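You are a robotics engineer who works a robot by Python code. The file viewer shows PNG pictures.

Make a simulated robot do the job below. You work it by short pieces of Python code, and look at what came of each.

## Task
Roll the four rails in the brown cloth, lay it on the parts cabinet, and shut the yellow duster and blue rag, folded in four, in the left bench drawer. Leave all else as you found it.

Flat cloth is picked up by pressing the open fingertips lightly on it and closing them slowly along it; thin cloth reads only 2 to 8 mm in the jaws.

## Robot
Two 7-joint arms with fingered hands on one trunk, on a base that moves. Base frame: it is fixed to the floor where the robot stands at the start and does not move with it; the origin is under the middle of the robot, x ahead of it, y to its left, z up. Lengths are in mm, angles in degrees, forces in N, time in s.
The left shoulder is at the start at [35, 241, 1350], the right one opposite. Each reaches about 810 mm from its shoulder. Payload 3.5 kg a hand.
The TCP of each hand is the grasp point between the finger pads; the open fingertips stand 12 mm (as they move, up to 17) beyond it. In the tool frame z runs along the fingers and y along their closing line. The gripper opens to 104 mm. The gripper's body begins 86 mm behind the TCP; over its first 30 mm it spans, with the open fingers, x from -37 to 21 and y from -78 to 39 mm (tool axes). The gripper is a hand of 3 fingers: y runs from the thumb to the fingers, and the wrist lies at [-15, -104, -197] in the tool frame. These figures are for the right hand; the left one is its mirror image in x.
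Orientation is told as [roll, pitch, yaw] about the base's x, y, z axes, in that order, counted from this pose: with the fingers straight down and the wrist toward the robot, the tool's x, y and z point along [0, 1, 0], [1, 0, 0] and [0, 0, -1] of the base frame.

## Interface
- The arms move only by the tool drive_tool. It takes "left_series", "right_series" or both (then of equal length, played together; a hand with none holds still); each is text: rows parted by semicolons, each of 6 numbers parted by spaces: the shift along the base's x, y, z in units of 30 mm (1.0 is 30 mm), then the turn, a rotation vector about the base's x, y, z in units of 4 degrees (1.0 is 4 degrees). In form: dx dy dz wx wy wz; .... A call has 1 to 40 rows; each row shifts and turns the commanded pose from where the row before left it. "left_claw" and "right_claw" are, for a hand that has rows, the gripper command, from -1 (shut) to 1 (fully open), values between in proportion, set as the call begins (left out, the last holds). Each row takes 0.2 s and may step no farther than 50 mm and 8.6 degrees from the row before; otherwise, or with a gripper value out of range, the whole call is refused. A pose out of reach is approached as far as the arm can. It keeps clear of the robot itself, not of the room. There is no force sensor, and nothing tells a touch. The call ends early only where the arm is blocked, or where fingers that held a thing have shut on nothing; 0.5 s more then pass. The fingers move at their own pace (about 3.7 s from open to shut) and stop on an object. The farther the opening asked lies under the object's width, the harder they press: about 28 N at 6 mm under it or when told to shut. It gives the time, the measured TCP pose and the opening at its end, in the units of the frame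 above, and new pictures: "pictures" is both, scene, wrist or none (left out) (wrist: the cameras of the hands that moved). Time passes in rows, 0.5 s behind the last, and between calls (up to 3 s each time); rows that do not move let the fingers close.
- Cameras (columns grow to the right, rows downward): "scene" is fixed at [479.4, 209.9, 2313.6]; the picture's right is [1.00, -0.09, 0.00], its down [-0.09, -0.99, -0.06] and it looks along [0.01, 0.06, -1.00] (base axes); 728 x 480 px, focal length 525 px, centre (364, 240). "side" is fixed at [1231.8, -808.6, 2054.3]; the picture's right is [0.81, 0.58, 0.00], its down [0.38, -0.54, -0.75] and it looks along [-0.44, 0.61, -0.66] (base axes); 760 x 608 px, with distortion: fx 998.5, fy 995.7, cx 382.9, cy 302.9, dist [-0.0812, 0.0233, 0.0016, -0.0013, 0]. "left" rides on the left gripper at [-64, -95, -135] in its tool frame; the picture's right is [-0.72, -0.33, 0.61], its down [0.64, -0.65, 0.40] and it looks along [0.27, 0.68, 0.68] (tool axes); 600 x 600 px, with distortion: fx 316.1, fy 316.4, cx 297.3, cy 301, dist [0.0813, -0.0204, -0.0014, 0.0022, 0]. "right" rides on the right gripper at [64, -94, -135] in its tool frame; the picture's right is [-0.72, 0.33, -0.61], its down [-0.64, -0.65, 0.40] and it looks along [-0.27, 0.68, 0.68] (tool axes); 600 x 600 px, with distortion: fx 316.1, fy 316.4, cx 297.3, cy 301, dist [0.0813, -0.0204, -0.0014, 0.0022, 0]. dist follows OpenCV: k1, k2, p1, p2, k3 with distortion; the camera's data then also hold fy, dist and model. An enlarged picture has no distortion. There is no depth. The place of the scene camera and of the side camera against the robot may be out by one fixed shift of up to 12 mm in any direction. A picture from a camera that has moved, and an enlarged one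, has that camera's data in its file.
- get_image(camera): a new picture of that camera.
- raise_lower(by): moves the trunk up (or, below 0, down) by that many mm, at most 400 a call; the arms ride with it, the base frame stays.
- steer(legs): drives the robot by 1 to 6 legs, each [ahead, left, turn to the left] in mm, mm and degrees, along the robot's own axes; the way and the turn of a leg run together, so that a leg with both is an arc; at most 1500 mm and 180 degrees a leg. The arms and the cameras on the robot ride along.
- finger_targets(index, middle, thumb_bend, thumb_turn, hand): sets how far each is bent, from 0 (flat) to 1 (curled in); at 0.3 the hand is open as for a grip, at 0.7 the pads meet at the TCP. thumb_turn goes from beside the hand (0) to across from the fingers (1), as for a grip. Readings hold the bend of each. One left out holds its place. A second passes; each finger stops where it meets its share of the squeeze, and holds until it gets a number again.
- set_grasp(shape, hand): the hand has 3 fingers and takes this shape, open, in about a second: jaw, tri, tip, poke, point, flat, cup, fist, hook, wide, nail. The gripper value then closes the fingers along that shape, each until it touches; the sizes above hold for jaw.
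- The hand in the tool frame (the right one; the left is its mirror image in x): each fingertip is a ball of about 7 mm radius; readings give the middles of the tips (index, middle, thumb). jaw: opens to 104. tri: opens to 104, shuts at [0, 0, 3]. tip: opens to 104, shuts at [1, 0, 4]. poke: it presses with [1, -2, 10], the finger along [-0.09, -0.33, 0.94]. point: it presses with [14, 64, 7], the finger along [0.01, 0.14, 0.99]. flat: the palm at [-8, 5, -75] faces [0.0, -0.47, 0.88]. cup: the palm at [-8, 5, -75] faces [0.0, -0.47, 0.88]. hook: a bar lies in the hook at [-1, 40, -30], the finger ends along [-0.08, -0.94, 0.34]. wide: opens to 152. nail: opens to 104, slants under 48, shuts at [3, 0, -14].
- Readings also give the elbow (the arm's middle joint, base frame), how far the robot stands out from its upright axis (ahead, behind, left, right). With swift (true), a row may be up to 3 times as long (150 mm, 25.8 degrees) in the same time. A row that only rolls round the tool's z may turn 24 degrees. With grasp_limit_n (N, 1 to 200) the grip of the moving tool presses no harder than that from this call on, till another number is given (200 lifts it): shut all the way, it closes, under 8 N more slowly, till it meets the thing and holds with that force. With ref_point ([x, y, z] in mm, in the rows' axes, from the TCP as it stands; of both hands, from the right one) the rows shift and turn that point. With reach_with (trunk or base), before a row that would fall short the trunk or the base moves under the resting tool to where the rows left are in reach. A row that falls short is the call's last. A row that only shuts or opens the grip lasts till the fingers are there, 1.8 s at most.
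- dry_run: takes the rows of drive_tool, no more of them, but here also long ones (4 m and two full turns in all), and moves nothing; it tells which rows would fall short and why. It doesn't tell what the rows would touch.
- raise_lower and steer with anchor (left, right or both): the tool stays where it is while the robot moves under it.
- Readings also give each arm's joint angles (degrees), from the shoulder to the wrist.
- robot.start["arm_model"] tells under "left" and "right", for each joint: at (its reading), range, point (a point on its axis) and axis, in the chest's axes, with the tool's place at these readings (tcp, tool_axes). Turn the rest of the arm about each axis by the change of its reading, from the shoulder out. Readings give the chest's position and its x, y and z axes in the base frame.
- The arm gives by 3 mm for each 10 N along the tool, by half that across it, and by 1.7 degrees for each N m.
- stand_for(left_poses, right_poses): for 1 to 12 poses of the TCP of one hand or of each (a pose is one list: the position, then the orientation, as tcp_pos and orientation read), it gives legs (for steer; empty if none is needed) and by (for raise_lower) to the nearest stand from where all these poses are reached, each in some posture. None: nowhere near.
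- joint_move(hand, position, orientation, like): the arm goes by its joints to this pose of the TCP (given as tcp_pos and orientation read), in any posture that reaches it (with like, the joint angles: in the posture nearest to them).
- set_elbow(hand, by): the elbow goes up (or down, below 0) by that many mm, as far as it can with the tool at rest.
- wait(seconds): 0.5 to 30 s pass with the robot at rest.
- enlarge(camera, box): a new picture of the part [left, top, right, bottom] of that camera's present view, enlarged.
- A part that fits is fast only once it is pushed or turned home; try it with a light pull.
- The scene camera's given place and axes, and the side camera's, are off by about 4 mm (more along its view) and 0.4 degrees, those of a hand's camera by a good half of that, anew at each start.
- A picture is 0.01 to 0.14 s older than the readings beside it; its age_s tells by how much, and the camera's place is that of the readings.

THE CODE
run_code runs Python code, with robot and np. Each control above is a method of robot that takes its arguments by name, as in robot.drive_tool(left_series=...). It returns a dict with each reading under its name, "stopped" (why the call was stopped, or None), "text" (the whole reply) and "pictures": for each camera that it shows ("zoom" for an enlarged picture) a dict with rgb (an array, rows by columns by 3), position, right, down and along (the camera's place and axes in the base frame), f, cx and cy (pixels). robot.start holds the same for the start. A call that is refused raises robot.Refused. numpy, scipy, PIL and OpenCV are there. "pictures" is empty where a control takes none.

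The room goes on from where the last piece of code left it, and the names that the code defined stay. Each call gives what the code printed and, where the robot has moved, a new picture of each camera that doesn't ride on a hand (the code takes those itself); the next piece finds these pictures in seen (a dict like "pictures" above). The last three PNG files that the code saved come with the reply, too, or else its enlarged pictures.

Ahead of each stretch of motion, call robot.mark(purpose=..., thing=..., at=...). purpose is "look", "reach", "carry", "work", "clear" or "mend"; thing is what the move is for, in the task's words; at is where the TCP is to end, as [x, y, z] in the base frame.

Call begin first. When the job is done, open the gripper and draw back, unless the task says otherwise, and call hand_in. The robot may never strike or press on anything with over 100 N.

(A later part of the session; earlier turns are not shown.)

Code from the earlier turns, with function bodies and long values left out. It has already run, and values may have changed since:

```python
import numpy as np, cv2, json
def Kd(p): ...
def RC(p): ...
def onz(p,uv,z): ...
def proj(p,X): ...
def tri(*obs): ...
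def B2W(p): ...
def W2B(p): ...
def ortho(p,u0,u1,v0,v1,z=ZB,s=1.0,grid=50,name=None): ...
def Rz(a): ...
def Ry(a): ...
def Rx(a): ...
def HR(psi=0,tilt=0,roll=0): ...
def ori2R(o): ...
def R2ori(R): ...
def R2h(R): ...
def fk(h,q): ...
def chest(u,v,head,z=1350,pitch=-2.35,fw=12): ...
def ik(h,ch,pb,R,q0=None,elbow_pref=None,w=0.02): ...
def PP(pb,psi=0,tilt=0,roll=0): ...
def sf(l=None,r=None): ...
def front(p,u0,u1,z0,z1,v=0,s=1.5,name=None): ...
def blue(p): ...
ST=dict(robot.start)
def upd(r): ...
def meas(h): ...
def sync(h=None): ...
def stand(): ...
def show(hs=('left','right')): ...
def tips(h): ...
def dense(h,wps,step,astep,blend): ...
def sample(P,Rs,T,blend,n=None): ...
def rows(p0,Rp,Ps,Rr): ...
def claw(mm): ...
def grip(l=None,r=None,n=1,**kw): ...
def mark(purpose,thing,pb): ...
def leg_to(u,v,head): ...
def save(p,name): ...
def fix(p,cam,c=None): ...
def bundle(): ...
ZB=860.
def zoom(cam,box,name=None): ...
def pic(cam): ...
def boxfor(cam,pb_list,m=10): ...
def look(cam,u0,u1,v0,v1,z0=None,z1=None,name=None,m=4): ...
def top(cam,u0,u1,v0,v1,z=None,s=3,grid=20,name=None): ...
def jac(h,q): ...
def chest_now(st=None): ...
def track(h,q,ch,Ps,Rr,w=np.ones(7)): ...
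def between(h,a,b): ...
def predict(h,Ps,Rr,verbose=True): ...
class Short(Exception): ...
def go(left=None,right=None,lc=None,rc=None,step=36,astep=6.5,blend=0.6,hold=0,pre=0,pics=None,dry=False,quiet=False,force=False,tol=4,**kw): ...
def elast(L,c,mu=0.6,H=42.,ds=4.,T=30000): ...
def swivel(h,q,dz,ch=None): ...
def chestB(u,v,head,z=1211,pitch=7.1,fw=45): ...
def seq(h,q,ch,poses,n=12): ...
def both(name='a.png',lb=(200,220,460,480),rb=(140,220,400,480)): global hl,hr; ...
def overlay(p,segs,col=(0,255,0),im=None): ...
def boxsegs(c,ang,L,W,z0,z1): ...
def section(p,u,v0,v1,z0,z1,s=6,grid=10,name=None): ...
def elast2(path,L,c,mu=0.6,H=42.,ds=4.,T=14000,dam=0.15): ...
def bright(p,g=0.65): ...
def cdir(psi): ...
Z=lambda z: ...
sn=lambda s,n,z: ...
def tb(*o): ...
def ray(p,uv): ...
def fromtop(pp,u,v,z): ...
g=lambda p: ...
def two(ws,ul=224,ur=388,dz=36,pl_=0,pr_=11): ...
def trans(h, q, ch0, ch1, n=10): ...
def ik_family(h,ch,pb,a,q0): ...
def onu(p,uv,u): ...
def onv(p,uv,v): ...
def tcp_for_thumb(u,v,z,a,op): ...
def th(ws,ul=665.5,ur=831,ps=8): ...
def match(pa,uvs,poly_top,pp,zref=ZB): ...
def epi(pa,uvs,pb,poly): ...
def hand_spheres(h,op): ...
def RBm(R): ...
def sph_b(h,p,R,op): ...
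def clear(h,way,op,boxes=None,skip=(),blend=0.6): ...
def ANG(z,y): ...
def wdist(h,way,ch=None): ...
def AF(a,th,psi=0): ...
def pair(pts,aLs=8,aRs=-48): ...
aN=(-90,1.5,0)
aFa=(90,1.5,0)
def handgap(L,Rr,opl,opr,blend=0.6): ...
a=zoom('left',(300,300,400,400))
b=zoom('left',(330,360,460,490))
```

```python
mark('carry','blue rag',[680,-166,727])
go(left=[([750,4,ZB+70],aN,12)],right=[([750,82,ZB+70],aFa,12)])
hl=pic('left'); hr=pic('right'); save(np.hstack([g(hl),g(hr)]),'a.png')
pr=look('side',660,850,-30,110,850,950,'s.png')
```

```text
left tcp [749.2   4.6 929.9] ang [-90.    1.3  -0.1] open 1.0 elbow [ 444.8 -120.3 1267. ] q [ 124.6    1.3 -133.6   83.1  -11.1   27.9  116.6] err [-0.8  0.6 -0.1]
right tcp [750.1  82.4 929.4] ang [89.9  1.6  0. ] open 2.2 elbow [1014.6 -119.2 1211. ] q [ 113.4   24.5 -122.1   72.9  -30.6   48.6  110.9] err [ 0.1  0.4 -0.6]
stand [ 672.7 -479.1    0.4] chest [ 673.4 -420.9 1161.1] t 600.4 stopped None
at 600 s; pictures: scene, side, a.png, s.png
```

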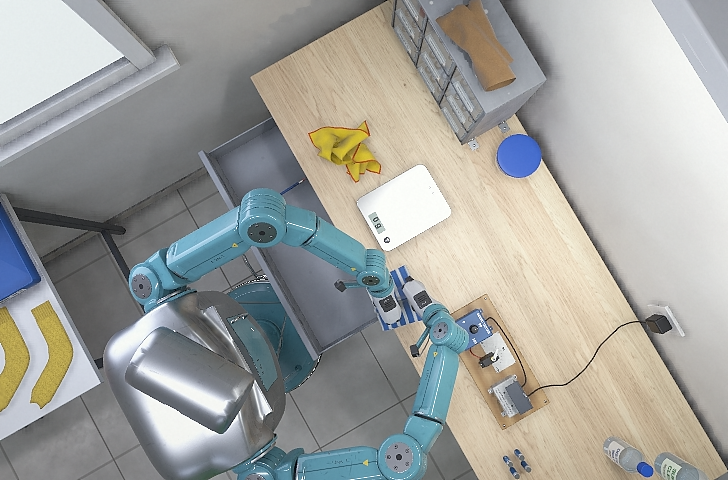

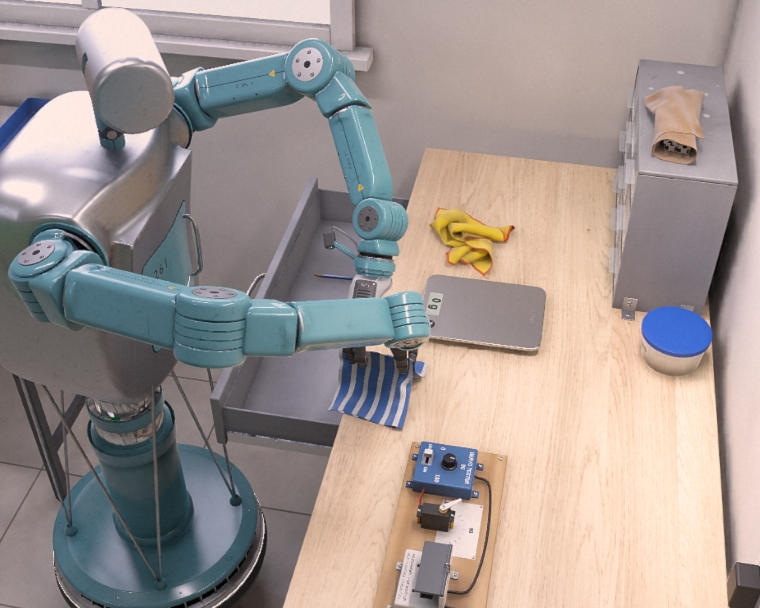

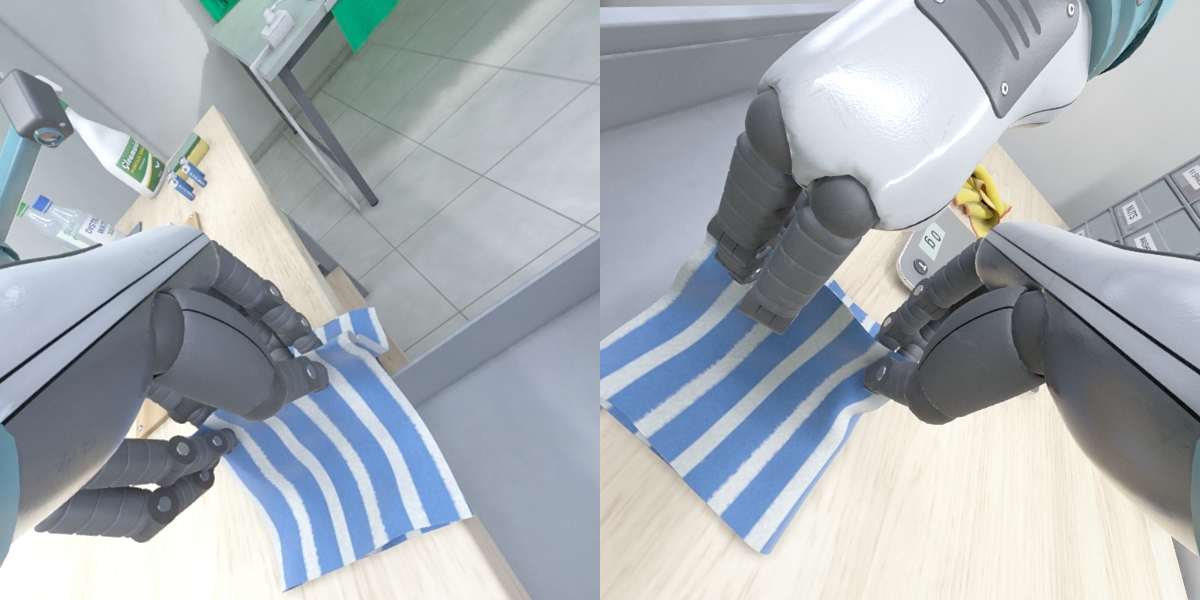

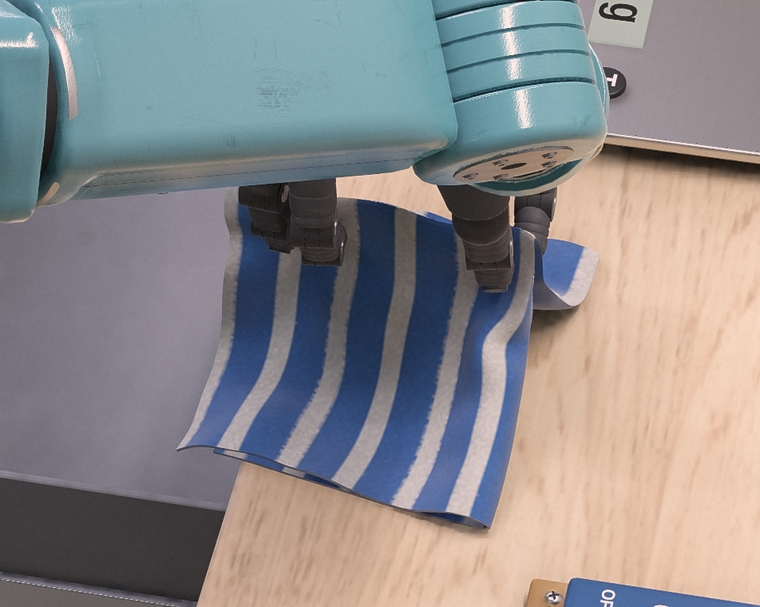

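```python
def duo(pts,dv=78):
    return ([([u,v,z],(-90,1.5-t,0),st) for u,v,z,t,st in pts],[([u,v+dv,z],(90,1.5+t,0),st) for u,v,z,t,st in pts])
L,Rr=duo([(750,0,992,0,16),(730,-110,1000,0,22),(640,-160,930,0,24),(540,-166,848,0,20)])
clear('left',L,0); clear('right',Rr,0); wdist('left',L); wdist('right',Rr)
if go(left=L,right=Rr,dry=True):
    go(left=L,right=Rr)
    hl=pic('left'); hr=pic('right'); save(np.hstack([g(hl),g(hr)]),'a.png')
    pr=look('side',470,620,-220,-50,705,870,'s.png')
```

```text
left {'slab': (59.4, 'index', [750.0, 4.0, 931.0]), 'dfront': (58.8, 'index', [540.0, -166.0, 848.0])}
right {'slab': (57.2, 'mk1', [540.0, -88.0, 848.0])}
wrist-shoulder 270 48 471
wrist-shoulder 373 37 501
23 rows: ['every row is in reach']
left pred elbow end [ 221.4 -195.8 1222.9] leftmost [ 221.4 -195.8 1222.9] lowest z 1223 q end [ 123.2   47.  -147.   134.7   85.5  -13.3  -16.3] err 0.3
right pred elbow end [ 845.8 -115.4 1237.4] leftmost [ 845.8 -115.4 1237.4] lowest z 1214 q end [ 119.1   -8.8 -135.1   94.7  -35.5    5.6  145.5] err 0.3
left tcp [ 539.5 -164.7  847.1] ang [-90.    1.4  -0.3] open 0.6 elbow [ 249.2 -330.5  929. ] q [  21.2   39.6  -25.   134.1 -108.6   87.1  145.2] err [-0.5  1.3 -0.9]
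right tcp [540.4 -87.2 847. ] ang [89.9  1.6  0. ] open 2.2 elbow [ 850.5 -113.3 1233. ] q [ 117.9   -7.9 -134.2   94.5  -45.7    6.3  154.5] err [ 0.4  0.8 -1. ]
stand [ 672.7 -479.     0.4] chest [ 673.5 -421.1 1161.9] t 607.3 stopped None
at 609 s; pictures: scene, side, a.png, s.png
```

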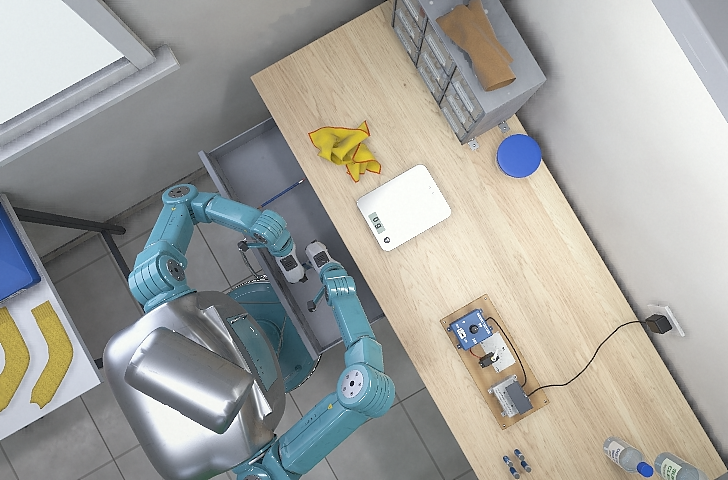

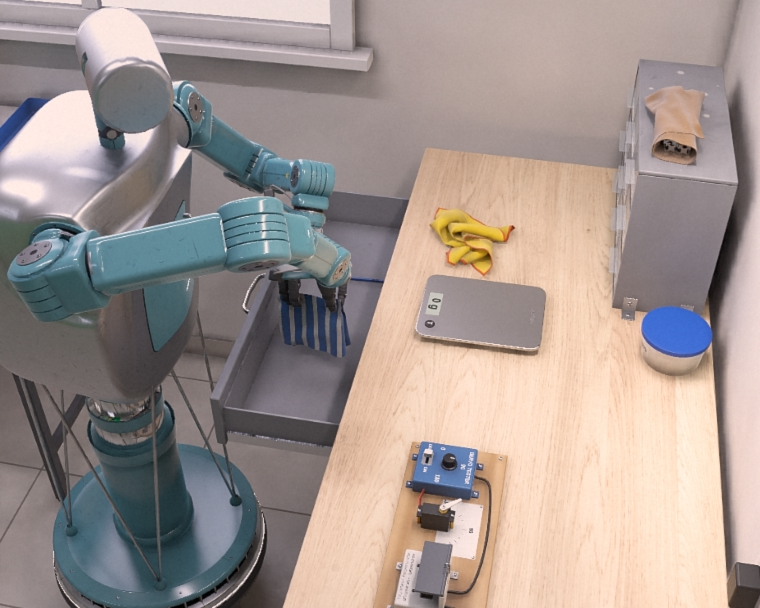

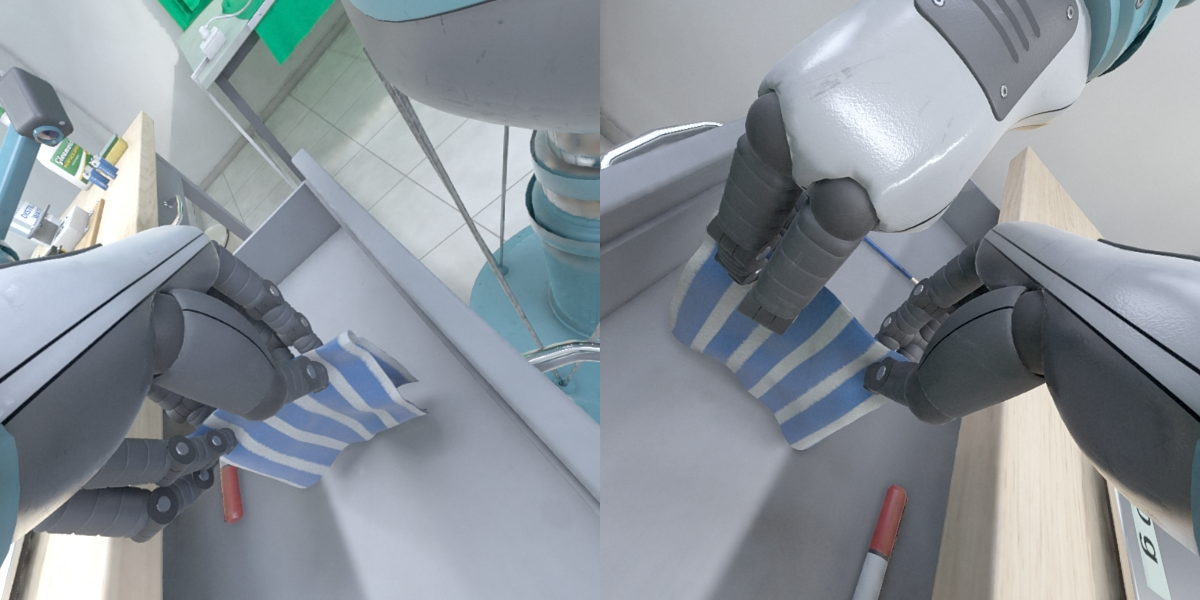

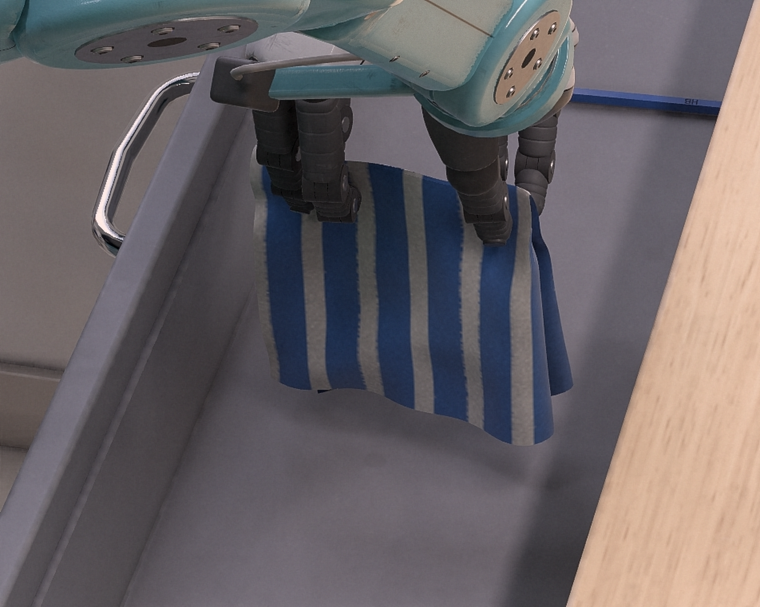

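```python
print('right half far corner',tb((pr,(540,444)),(hr,(197,450)))+[0,0,ZB])
print('right half near corner',tb((pr,(282,384)),(hr,(72,332)))+[0,0,ZB], tb((pr,(282,384)),(hl,(418,382)))+[0,0,ZB])
print('left half far corner',tb((pr,(572,388)),(hl,(312,486)))+[0,0,ZB])
print('marker cap end',tb((hr,(297,487)),(hl,(233,520)))+[0,0,ZB])
for z in (735,740): print('left near corner',W2B(onz(hl,(426,413),z)))
# floor from the far right inner corner
print('floor corner',W2B(onz(hl,(340,227),705)),W2B(onz(hl,(340,227),710)))
```

```text
right half far corner [564.9 -70.9 732.6]
right half near corner [ 545.7 -189.6  730.8] [ 545.4 -190.2  730.2]
left half far corner [524.8 -66.1 729.8]
marker cap end [544.6  30.  721.4]
left near corner [ 522.8 -184.2  735. ]
left near corner [ 521.1 -185.1  740. ]
floor corner [ 784.8 -222.   705. ] [ 778.5 -222.2  710. ]
at 609 s; pictures: none, as the robot has not moved
```

```python
a=zoom('left',(300,190,380,270)); b=zoom('right',(255,225,335,305)); c=zoom('right',(250,470,350,570)); d=zoom('left',(190,450,290,550))
save(np.hstack([g(a),g(b)]),'a.png'); save(np.hstack([g(d),g(c)]),'s.png')
im,pp=top('scene',260,350,-60,0,z=710,s=6,grid=10,name='t.png')
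```

```text
at 613 s; pictures: a.png, s.png, t.png
```

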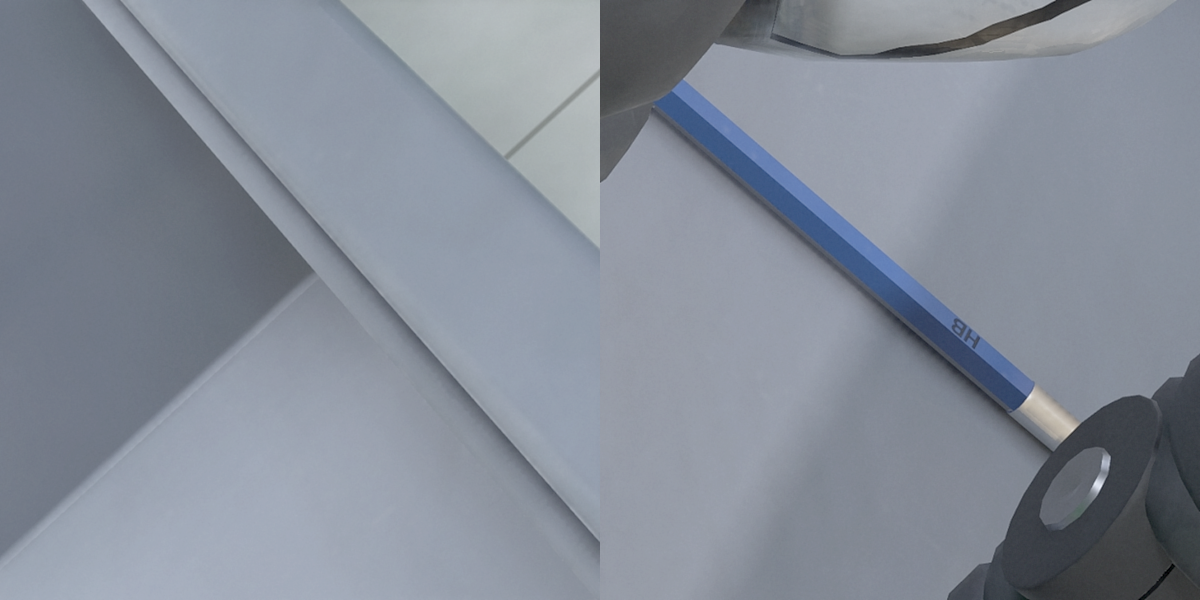

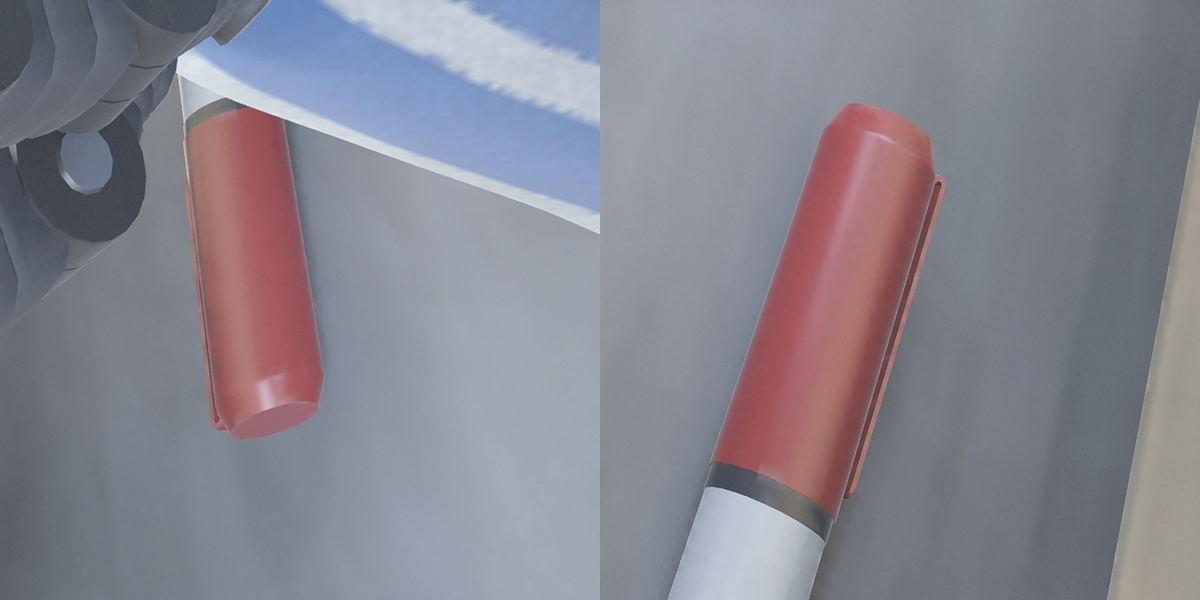

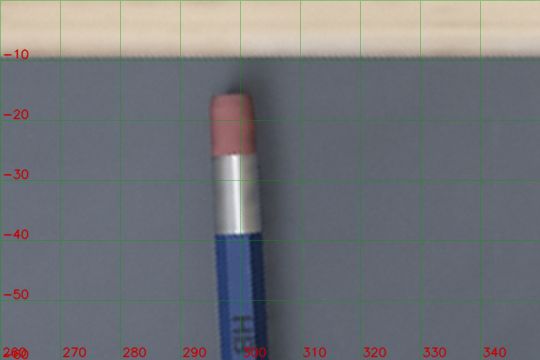

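```python
print('ferrule axis',tb((b,(420,398)),(pp,fromtop(pp,299.7,-39,710)))+[0,0,ZB])
print('HB',tb((b,(366,334)),(pp,fromtop(pp,300.5,-56,710)))+[0,0,ZB],tb((b,(366,334)),(pr,(692,102)))+[0,0,ZB])
print('clip',tb((d,(219,429)),(c,(340,177)))+[0,0,ZB])
ZD=705.0
L,Rr=duo([(545,-166,ZD+122,0,10),(565,-166,ZD+110,0,8),(605,-166,ZD+102,3,10),(650,-166,ZD+62,10,12),(690,-166,ZD+26,20,10)])
clear('left',L,0); clear('right',Rr,0); wdist('left',L); wdist('right',Rr); handgap(L,Rr,0,0)
go(left=L,right=Rr,dry=True)
```

```text
ferrule axis [299.5 -39.2 708.8]
HB [301.1 -56.1 712.5] [299.  -55.7 711.1]
clip [547.4  42.4 720.8]
left {'dfront': (44.0, 'palm1', [690.0, -166.0, 731.0]), 'dright': (16.5, 'palm1', [690.0, -166.0, 731.0]), 'dfloor': (12.5, 'index', [690.0, -166.0, 731.0])}
right {'slab': (17.0, 'wrist', [690.0, -88.0, 731.0]), 'dright': (8.5, 'palm3', [690.0, -88.0, 731.0]), 'dfloor': (12.8, 'thumb', [690.0, -88.0, 731.0])}
wrist-shoulder 278 0 394
wrist-shoulder 409 34 438
hand gap (21.6, 'palm2', 'palm1', 0)
22 rows: ['every row is in reach']
left pred elbow end [ 414.8 -279.6  882.5] leftmost [ 249.5 -332.2  928. ] lowest z 882 q end [  30.7    7.9  -58.6  106.4 -148.5   92.8  155.7] err 0.2
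right pred elbow end [1075.9 -194.1 1006.1] leftmost [ 849.1 -111.9 1227.2] lowest z 1006 q end [ 63.6  38.  -96.8  94.8 -57.1  22.  102.6] err 0.3
at 613 s; pictures: scene, side
```

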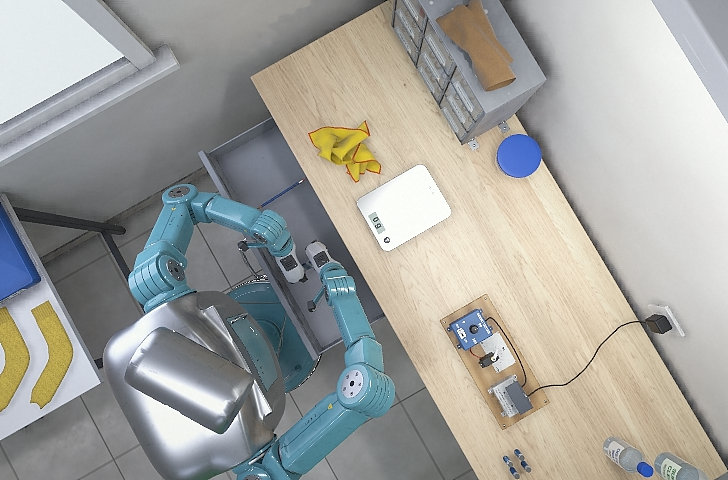

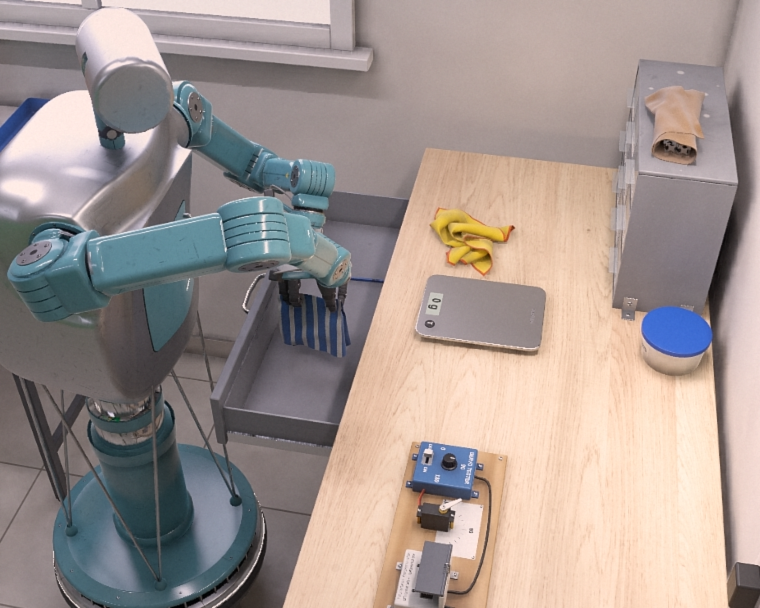

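```python
q=np.array(ST['left_joint angles']); ch=chest_now()
q2,e=swivel('left',q,110,ch); print(q2.round(1),e.round())
L,Rr=duo([(505,-166,ZD+126,0,12),(512,-166,ZD+112,0,8),(568,-166,ZD+104,3,10)])
L2,Rr2=duo([(615,-166,ZD+66,10,12),(658,-166,ZD+27,22,10)])
seq('left',q2,ch,[(str(i),w[0],w[1]) for i,w in enumerate(L+L2)])
r=robot.set_elbow(hand='left',by=100); upd(r); show(['left'])
if go(left=L,right=Rr,dry=True):
    go(left=L,right=Rr)
    hl=pic('left'); hr=pic('right'); save(np.hstack([g(hl),g(hr)]),'a.png')
    pr=look('side',490,640,-220,-50,705,840,'s.png')
```

```text
[  51.5   60.2  -63.5  134.1 -100.7   58.2  153. ] [ 183. -280. 1039.]
left 0 q [ 48.1  67.  -63.3 132.4 -96.3  53.6 143.5] elbow [ 164.7 -306.2 1056.2] min u 165 wrist [ 395.5 -151.  1025.5] err 0.0
left 1 q [ 47.   64.9 -64.6 131.  -99.1  52.8 144. ] elbow [ 170.  -302.7 1046.2] min u 165 wrist [ 402.5 -151.  1011.5] err 0.0
left 2 q [  49.4   51.6  -68.   130.6 -112.4   60.5  158.5] elbow [ 212.2 -262.5 1005.8] min u 173 wrist [ 468.9 -151.1 1009. ] err 0.1
left 3 q [  50.1   36.8  -74.1  123.4 -124.9   68.8  167.2] elbow [ 272.9 -230.3  967.8] min u 217 wrist [ 541.  -151.1  981.6] err 0.1
left 4 q [  49.8   19.8  -78.8  110.1 -134.1   81.   172. ] elbow [ 356.  -209.3  938.6] min u 279 wrist [ 629.4 -151.1  953.4] err 0.1
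left tcp [ 539.8 -164.9  847.5] ang [-90.    1.3  -0.2] open 0.6 elbow [ 186.5 -284.7 1029. ] q [  47.3   58.9  -58.7  134.1 -101.6   60.8  152.5] err [-0.2  1.1 -0.5]
stand [ 672.7 -479.1    0.4] chest [ 673.5 -421.6 1162.8] t 614.6 stopped None
13 rows: ['every row is in reach']
left pred elbow end [ 215.8 -269.9  995.6] leftmost [ 169.2 -308.2 1044.6] lowest z 996 q end [  45.5   50.4  -63.6  130.4 -112.9   63.1  157.1] err 0.1
right pred elbow end [ 877.4 -102.4 1201. ] leftmost [ 821.2 -115.9 1207.5] lowest z 1201 q end [ 111.4   -2.8 -137.2   96.4  -49.7    0.5  150.1] err 0.3
left tcp [ 567.6 -164.9  808. ] ang [-90.   -1.7   0. ] open 0.6 elbow [ 215.8 -268.3  996. ] q [  46.1   50.5  -64.   130.3 -112.8   63.   157.2] err [-0.4  1.1 -1. ]
right tcp [568.7 -87.4 808.4] ang [89.8  4.4  0.1] open 2.2 elbow [ 877.4 -102.4 1201. ] q [ 111.6   -2.8 -137.2   96.5  -56.9    0.6  157.6] err [ 0.7  0.6 -0.6]
stand [ 672.7 -479.1    0.4] chest [ 673.4 -421.3 1161.7] t 618.2 stopped None
at 619 s; pictures: scene, side, a.png, s.png
```

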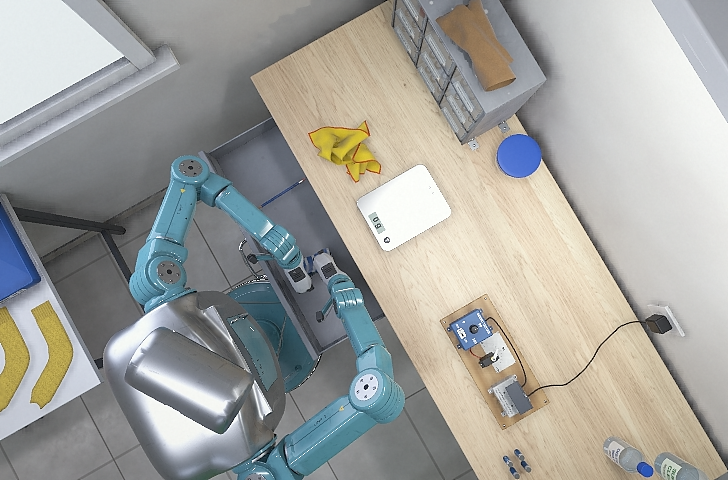

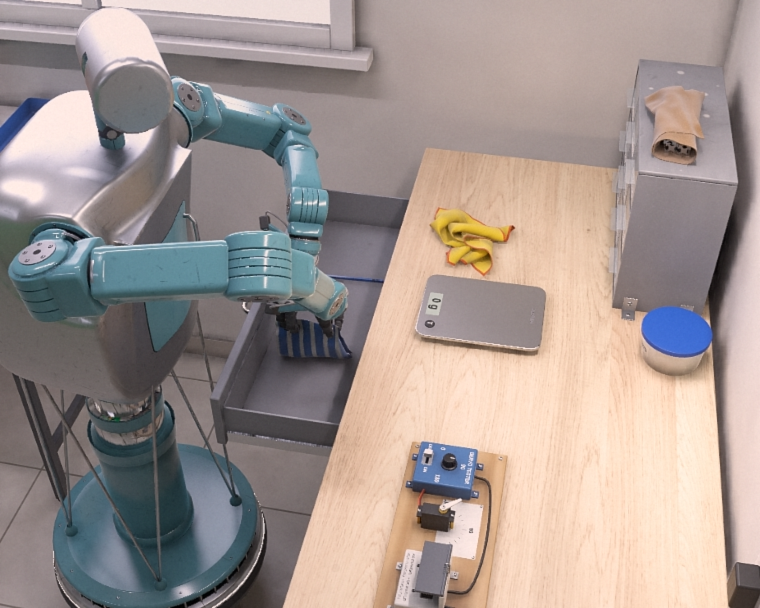

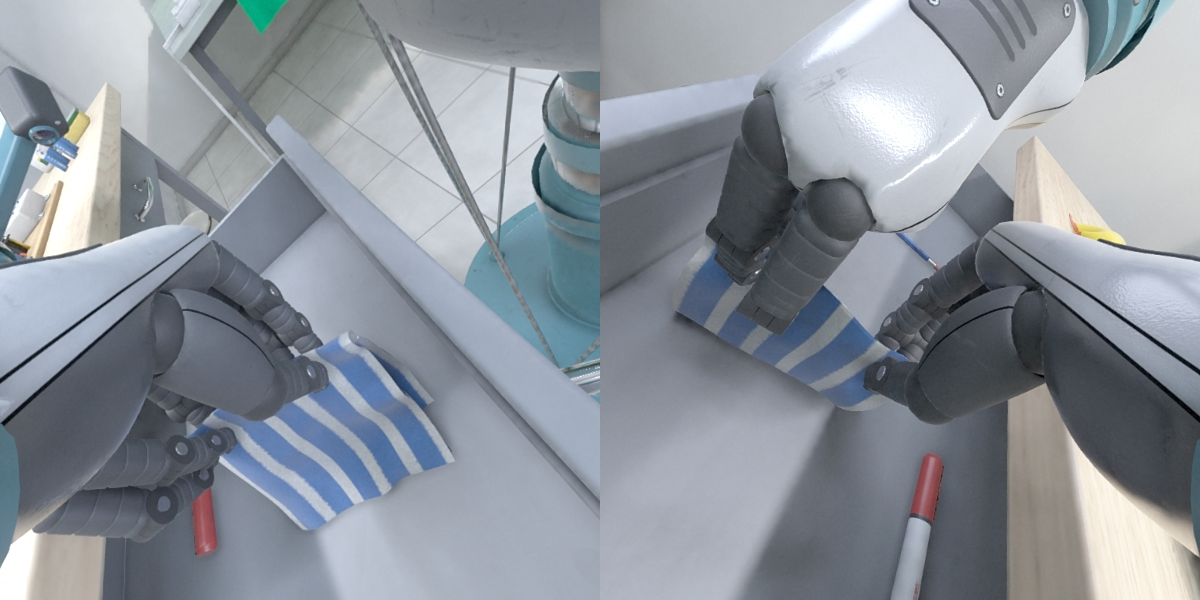

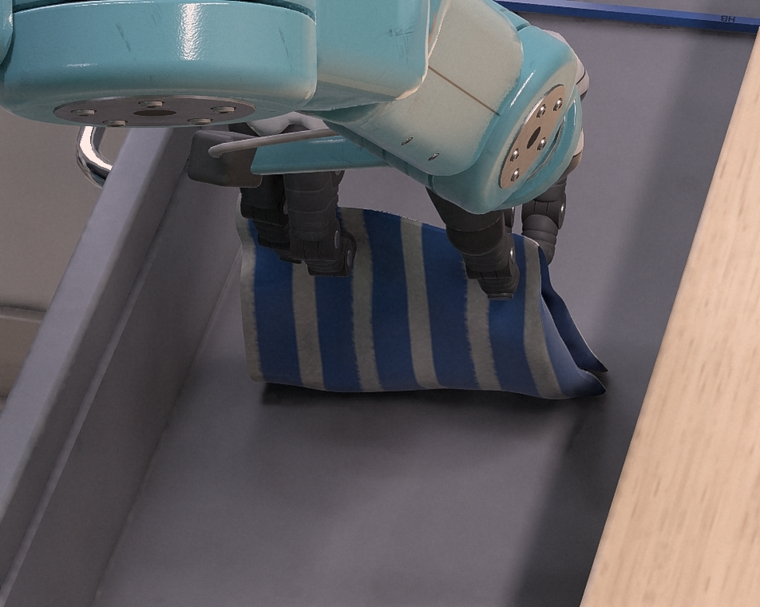

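```python
L2,Rr2=duo([(612,-166,ZD+70,10,12),(660,-166,ZD+27,22,10)])
clear('left',L2,0); clear('right',Rr2,0)
if go(left=L2,right=Rr2,dry=True):
    go(left=L2,right=Rr2)
    hl=pic('left'); hr=pic('right'); save(np.hstack([g(hl),g(hr)]),'a.png')
    pr=look('side',520,700,-220,-40,705,780,'s.png')
    im,pp=top('scene',480,760,-240,-10,z=710,s=3,name='t.png')
```

```text
left {'dfront': (44.0, 'palm1', [660.0, -166.0, 732.0]), 'dright': (41.0, 'palm1', [660.0, -166.0, 732.0]), 'dfloor': (13.3, 'index', [660.0, -166.0, 732.0])}
right {'slab': (16.0, 'wrist', [660.0, -88.0, 732.0]), 'dfront': (54.5, 'camera', [656.0, -88.0, 735.0]), 'dright': (6.2, 'palm3', [660.0, -88.0, 732.0]), 'dfloor': (13.6, 'thumb', [660.0, -88.0, 732.0])}
13 rows: ['every row is in reach']
left pred elbow end [ 358.2 -209.9  937.2] leftmost [ 218.6 -266.5  993.4] lowest z 937 q end [  49.6   19.3  -78.5  109.8 -134.3   81.2  171.8] err 0.0
right pred elbow end [1057.7 -193.8  989.3] leftmost [ 881.5 -101.4 1198.2] lowest z 989 q end [ 60.4  34.1 -92.9  92.7 -61.1  22.3 105.4] err 0.1
left tcp [ 659.8 -164.8  730.8] ang [-90.  -20.6   0. ] open 0.0 elbow [ 365.1 -229.2  920. ] q [  44.1   17.9  -72.5  109.3 -137.4   85.1  167.3] err [-0.2  1.2 -1.2]
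right tcp [660.7 -87.2 730.9] ang [89.7 23.6 -0.2] open 2.2 elbow [1057.8 -191.3  993. ] q [ 61.3  34.  -94.6  92.4 -58.3  21.1 103.2] err [ 0.7  0.8 -1.1]
stand [ 672.7 -479.1    0.4] chest [ 673.5 -421.4 1162.1] t 622.0 stopped None
at 623 s; pictures: scene, side, a.png, s.png, t.png
```

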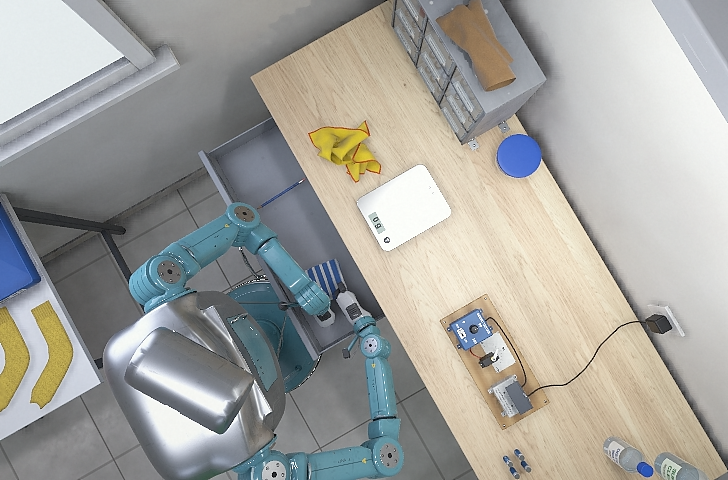

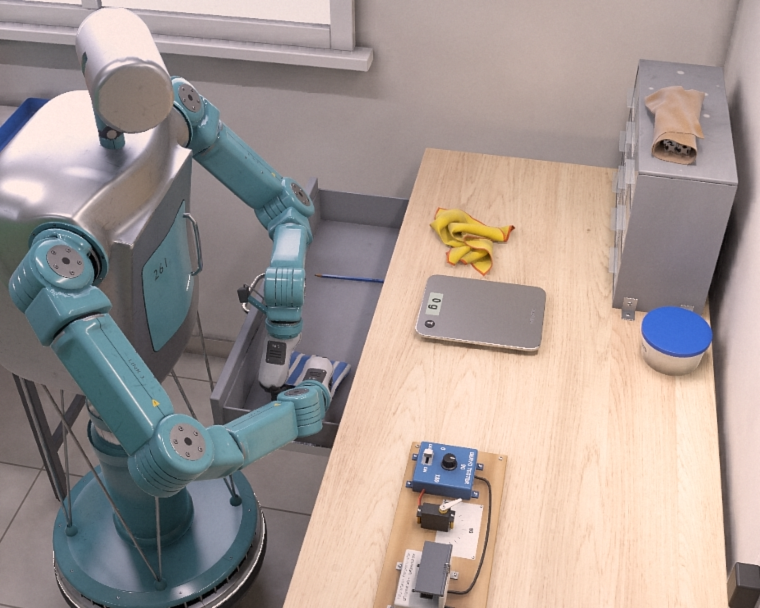

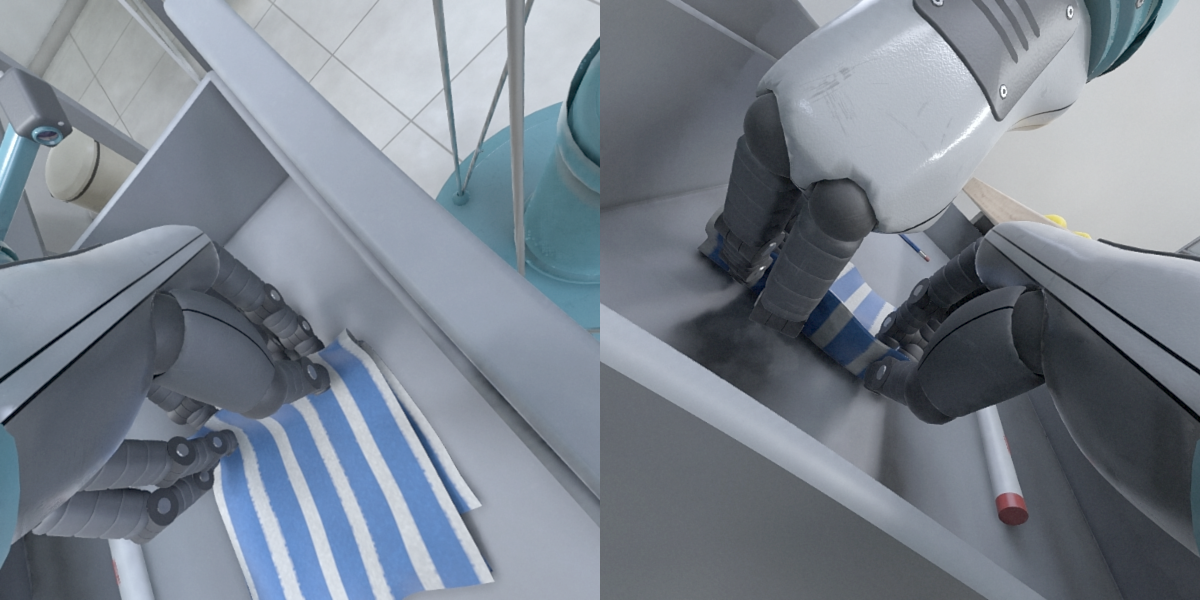

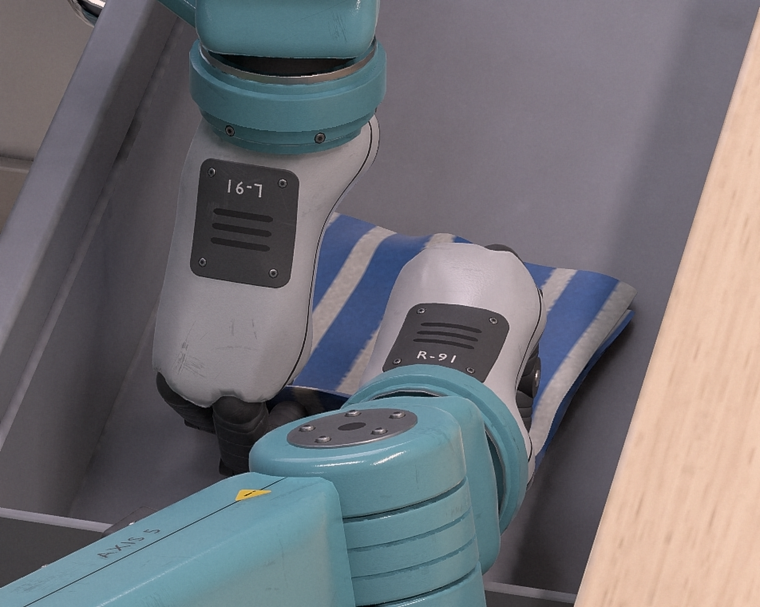

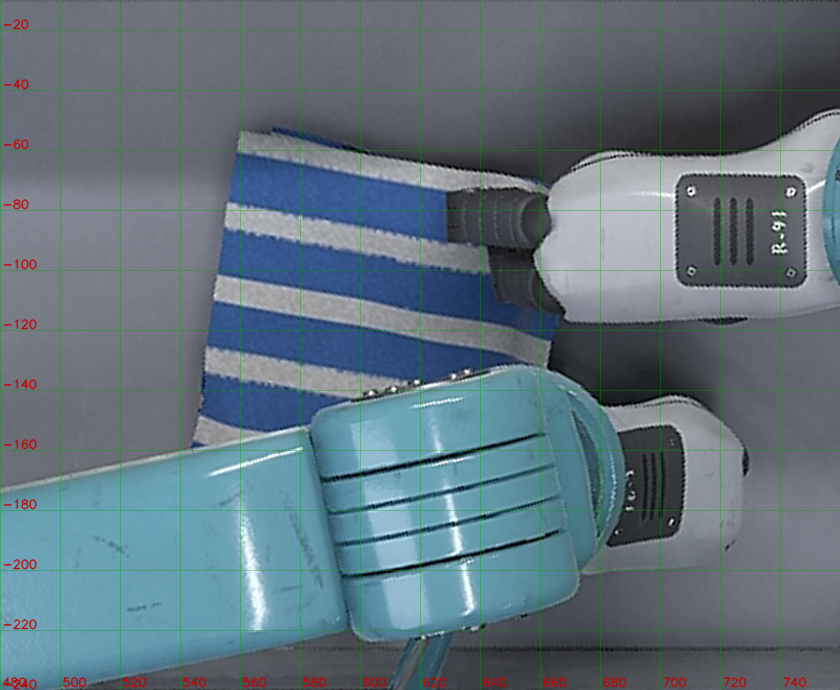

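```python
print('top near',W2B(onz(hl,(494,582),712)),'bottom near',W2B(onz(hl,(481,506),708)),'ridge end',W2B(onz(hl,(346,332),745)))
mark('clear','blue rag',[688,-166,728])
grip(l=26,r=26)
L3,Rr3=duo([(688,-166,ZD+23,9,6)])
clear('left',L3,50); clear('right',Rr3,50)
go(left=L3,right=Rr3,lc=claw(50),rc=claw(50),astep=3)
hl=pic('left'); hr=pic('right'); save(np.hstack([g(hl),g(hr)]),'a.png')
im,pp=top('scene',480,760,-240,-10,z=710,s=3,name='t.png')
```

```text
top near [ 542.6 -176.2  712. ] bottom near [ 565.  -190.7  708. ] ridge end [ 655.9 -197.3  745. ]
left tcp [ 659.3 -165.3  730.9] ang [-90.  -20.6   0. ] open 27.2 elbow [ 364.2 -228.8  920. ] q [  44.    18.   -72.5  109.6 -137.4   85.1  167.4] err [-0.7  0.7 -1.1]
right tcp [660.5 -86.5 730.9] ang [89.9 23.6 -0.2] open 25.6 elbow [1056.8 -190.9  992. ] q [ 61.3  33.9 -94.5  92.3 -58.2  21.2 103.1] err [ 0.5  1.5 -1.1]
stand [ 672.7 -479.1    0.4] chest [ 673.5 -421.4 1162. ] t 624.2 stopped None
left {'dfront': (44.0, 'palm1', [666.0, -166.0, 731.0]), 'dright': (14.7, 'mk2', [688.0, -166.0, 728.0]), 'dfloor': (4.6, 'index', [661.0, -166.0, 732.0])}
right {'slab': (16.0, 'wrist', [660.0, -88.0, 732.0]), 'dfront': (55.1, 'camera', [660.0, -88.0, 732.0]), 'dright': (6.3, 'palm3', [660.0, -88.0, 732.0]), 'dfloor': (3.6, 'thumb', [660.0, -88.0, 732.0])}
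left tcp [ 687.3 -165.2  726.8] ang [-90.   -7.7   0.1] open 49.0 elbow [ 349.4 -249.5  911. ] q [  39.4   20.8  -69.   109.9 -135.4   72.   161.9] err [-0.7  0.8 -1.2]
right tcp [688.2 -86.9 727.1] ang [90.  10.6  0.1] open 50.6 elbow [1042.8 -141.8 1065. ] q [  82.5   30.4 -118.9   97.5  -70.4   12.6  130.1] err [ 0.2  1.1 -0.9]
stand [ 672.7 -479.1    0.4] chest [ 673.4 -421.3 1162. ] t 626.0 stopped None
at 626 s; pictures: scene, side, a.png, t.png
```

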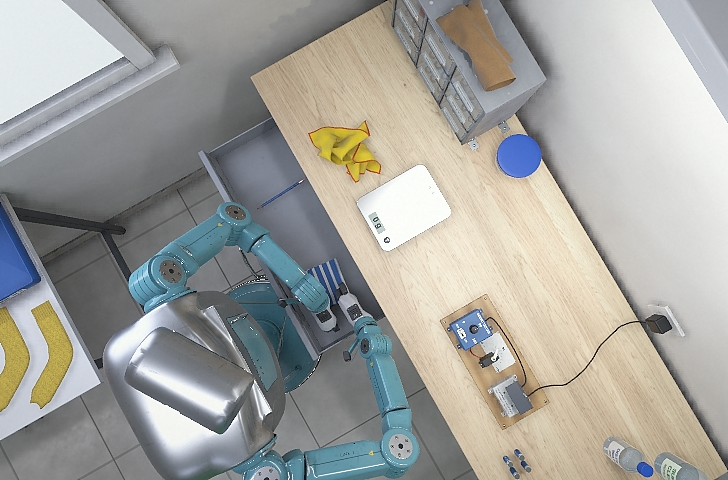

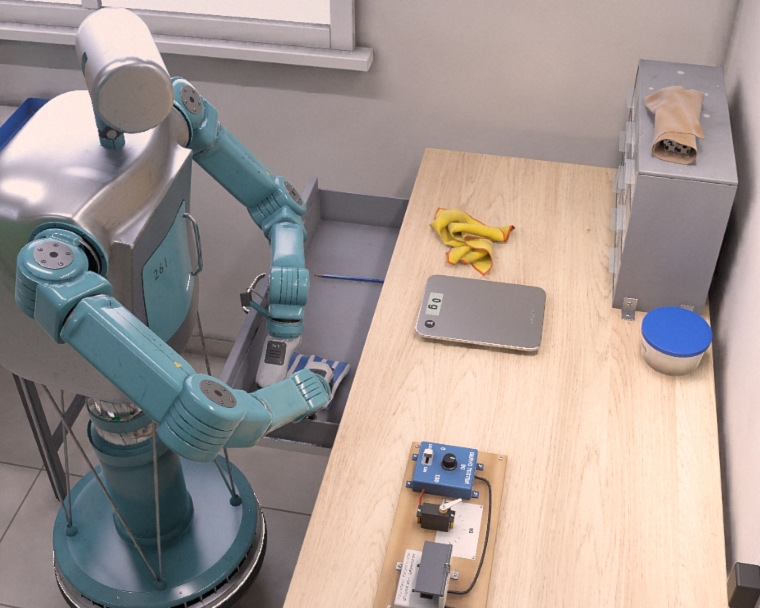

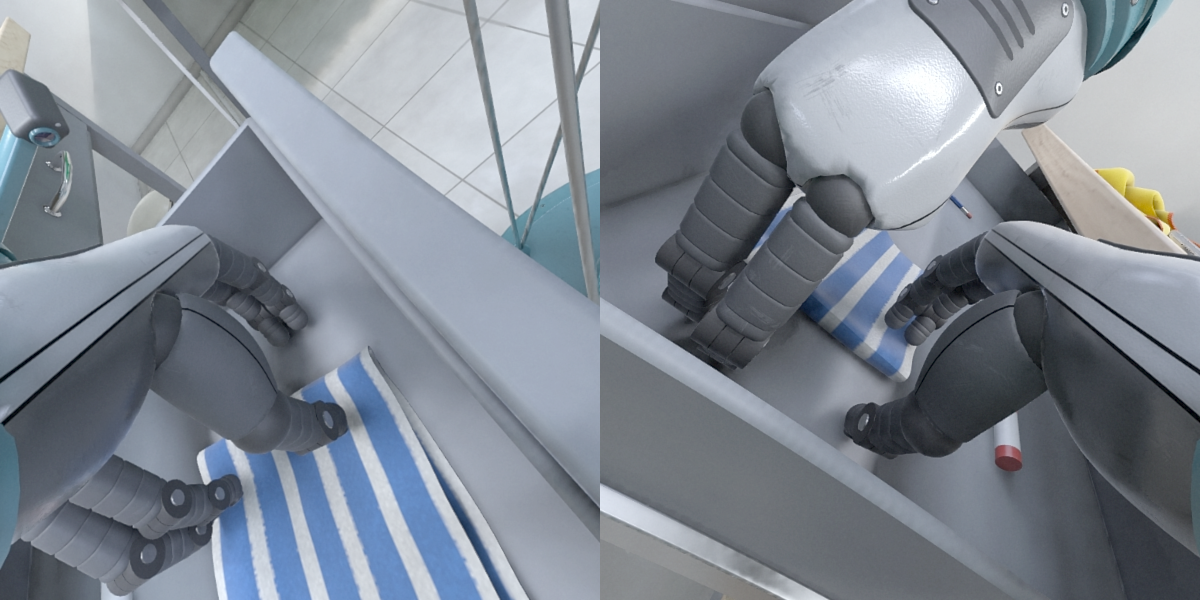

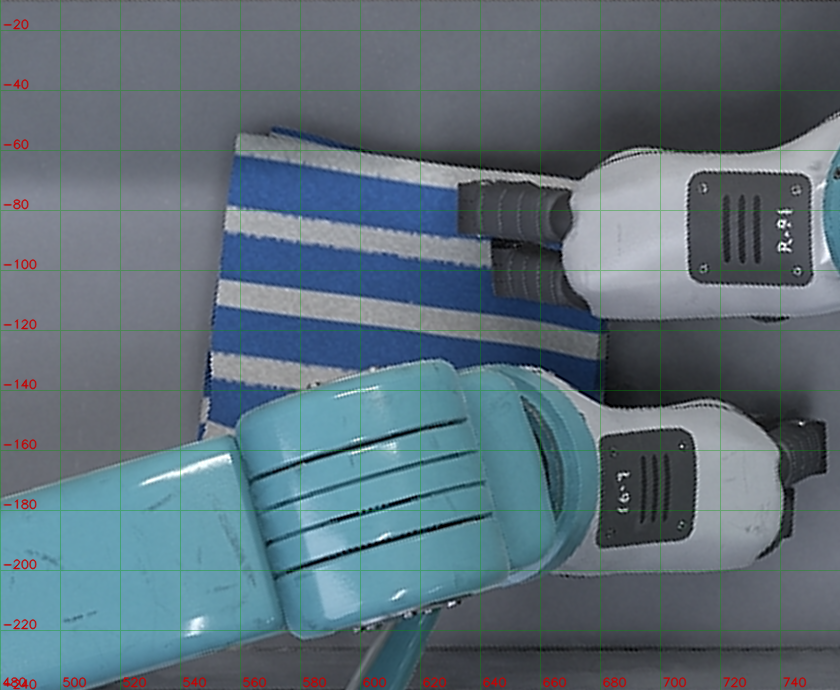

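```python
pD=look('side',215,430,50,220,ZB,ZB+45,'s.png')
im,pp=top('scene',200,450,30,240,z=ZB+10,s=3.6,grid=20,name='t.png')
```

```text
at 626 s; pictures: s.png, t.png
```

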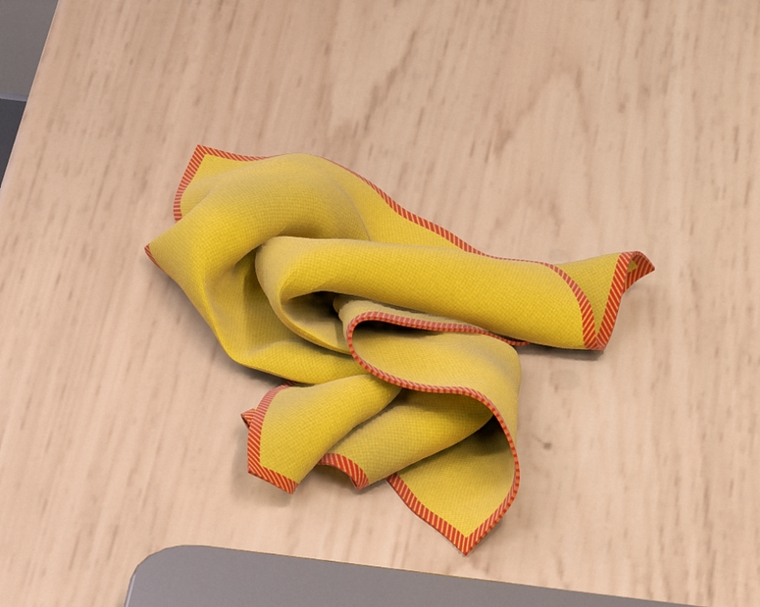

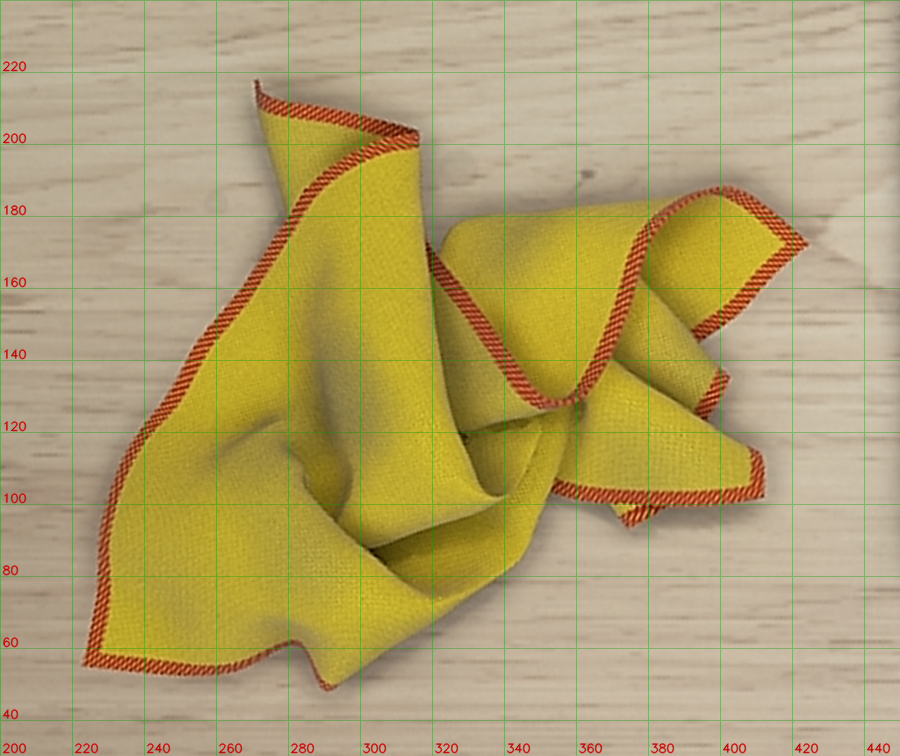

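```python
Z0=ZB+10
for nm,a,b in [('A',(223,55.5),(199,146)),('B',(271,218),(655,268)),('C',(424.5,172.5),(466,555)),('D',(412.5,102),(248,472)),('Dfold',(412,114),(293,493)),('under',(373,94),(241,414)),('kink',(291,48.5),(145,249)),('zig',(402.5,136),(360,489))]:
    print(nm,tb((pp,fromtop(pp,*a,Z0)),(pD,b)))
poly=[(412.5,102),(395,100.5),(380,100),(366,101),(354,104)]
_=match(pD,[(247,450),(249,432),(256,412),(266,395),(285,385)],poly,pp,Z0)
p2=look('side',350,425,85,145,ZB,ZB+35,'s.png')
im,pq=top('scene',340,440,80,150,z=Z0,s=8,grid=10,name='t.png')
```

```text
A [220.1  56.   -0.2]
B [270.6 218.4   8.3]
C [423.1 173.8   0.1]
D [413.3 101.7  14.8]
Dfold [411.4 115.3   6.7]
under [372.3  94.    5.5]
kink [290.   48.5   5.4]
zig [401.6 136.7   4.1]
(247, 450) [413.1 101.   23.5] miss 0.0
(249, 432) [403.2 100.1  23. ] miss 0.0
(256, 412) [383.1  99.7  15.5] miss 0.0
(266, 395) [367.3 100.9  10.5] miss 0.0
(285, 385) [352.6 105.3   4. ] miss 0.9
at 626 s; pictures: s.png, t.png
```

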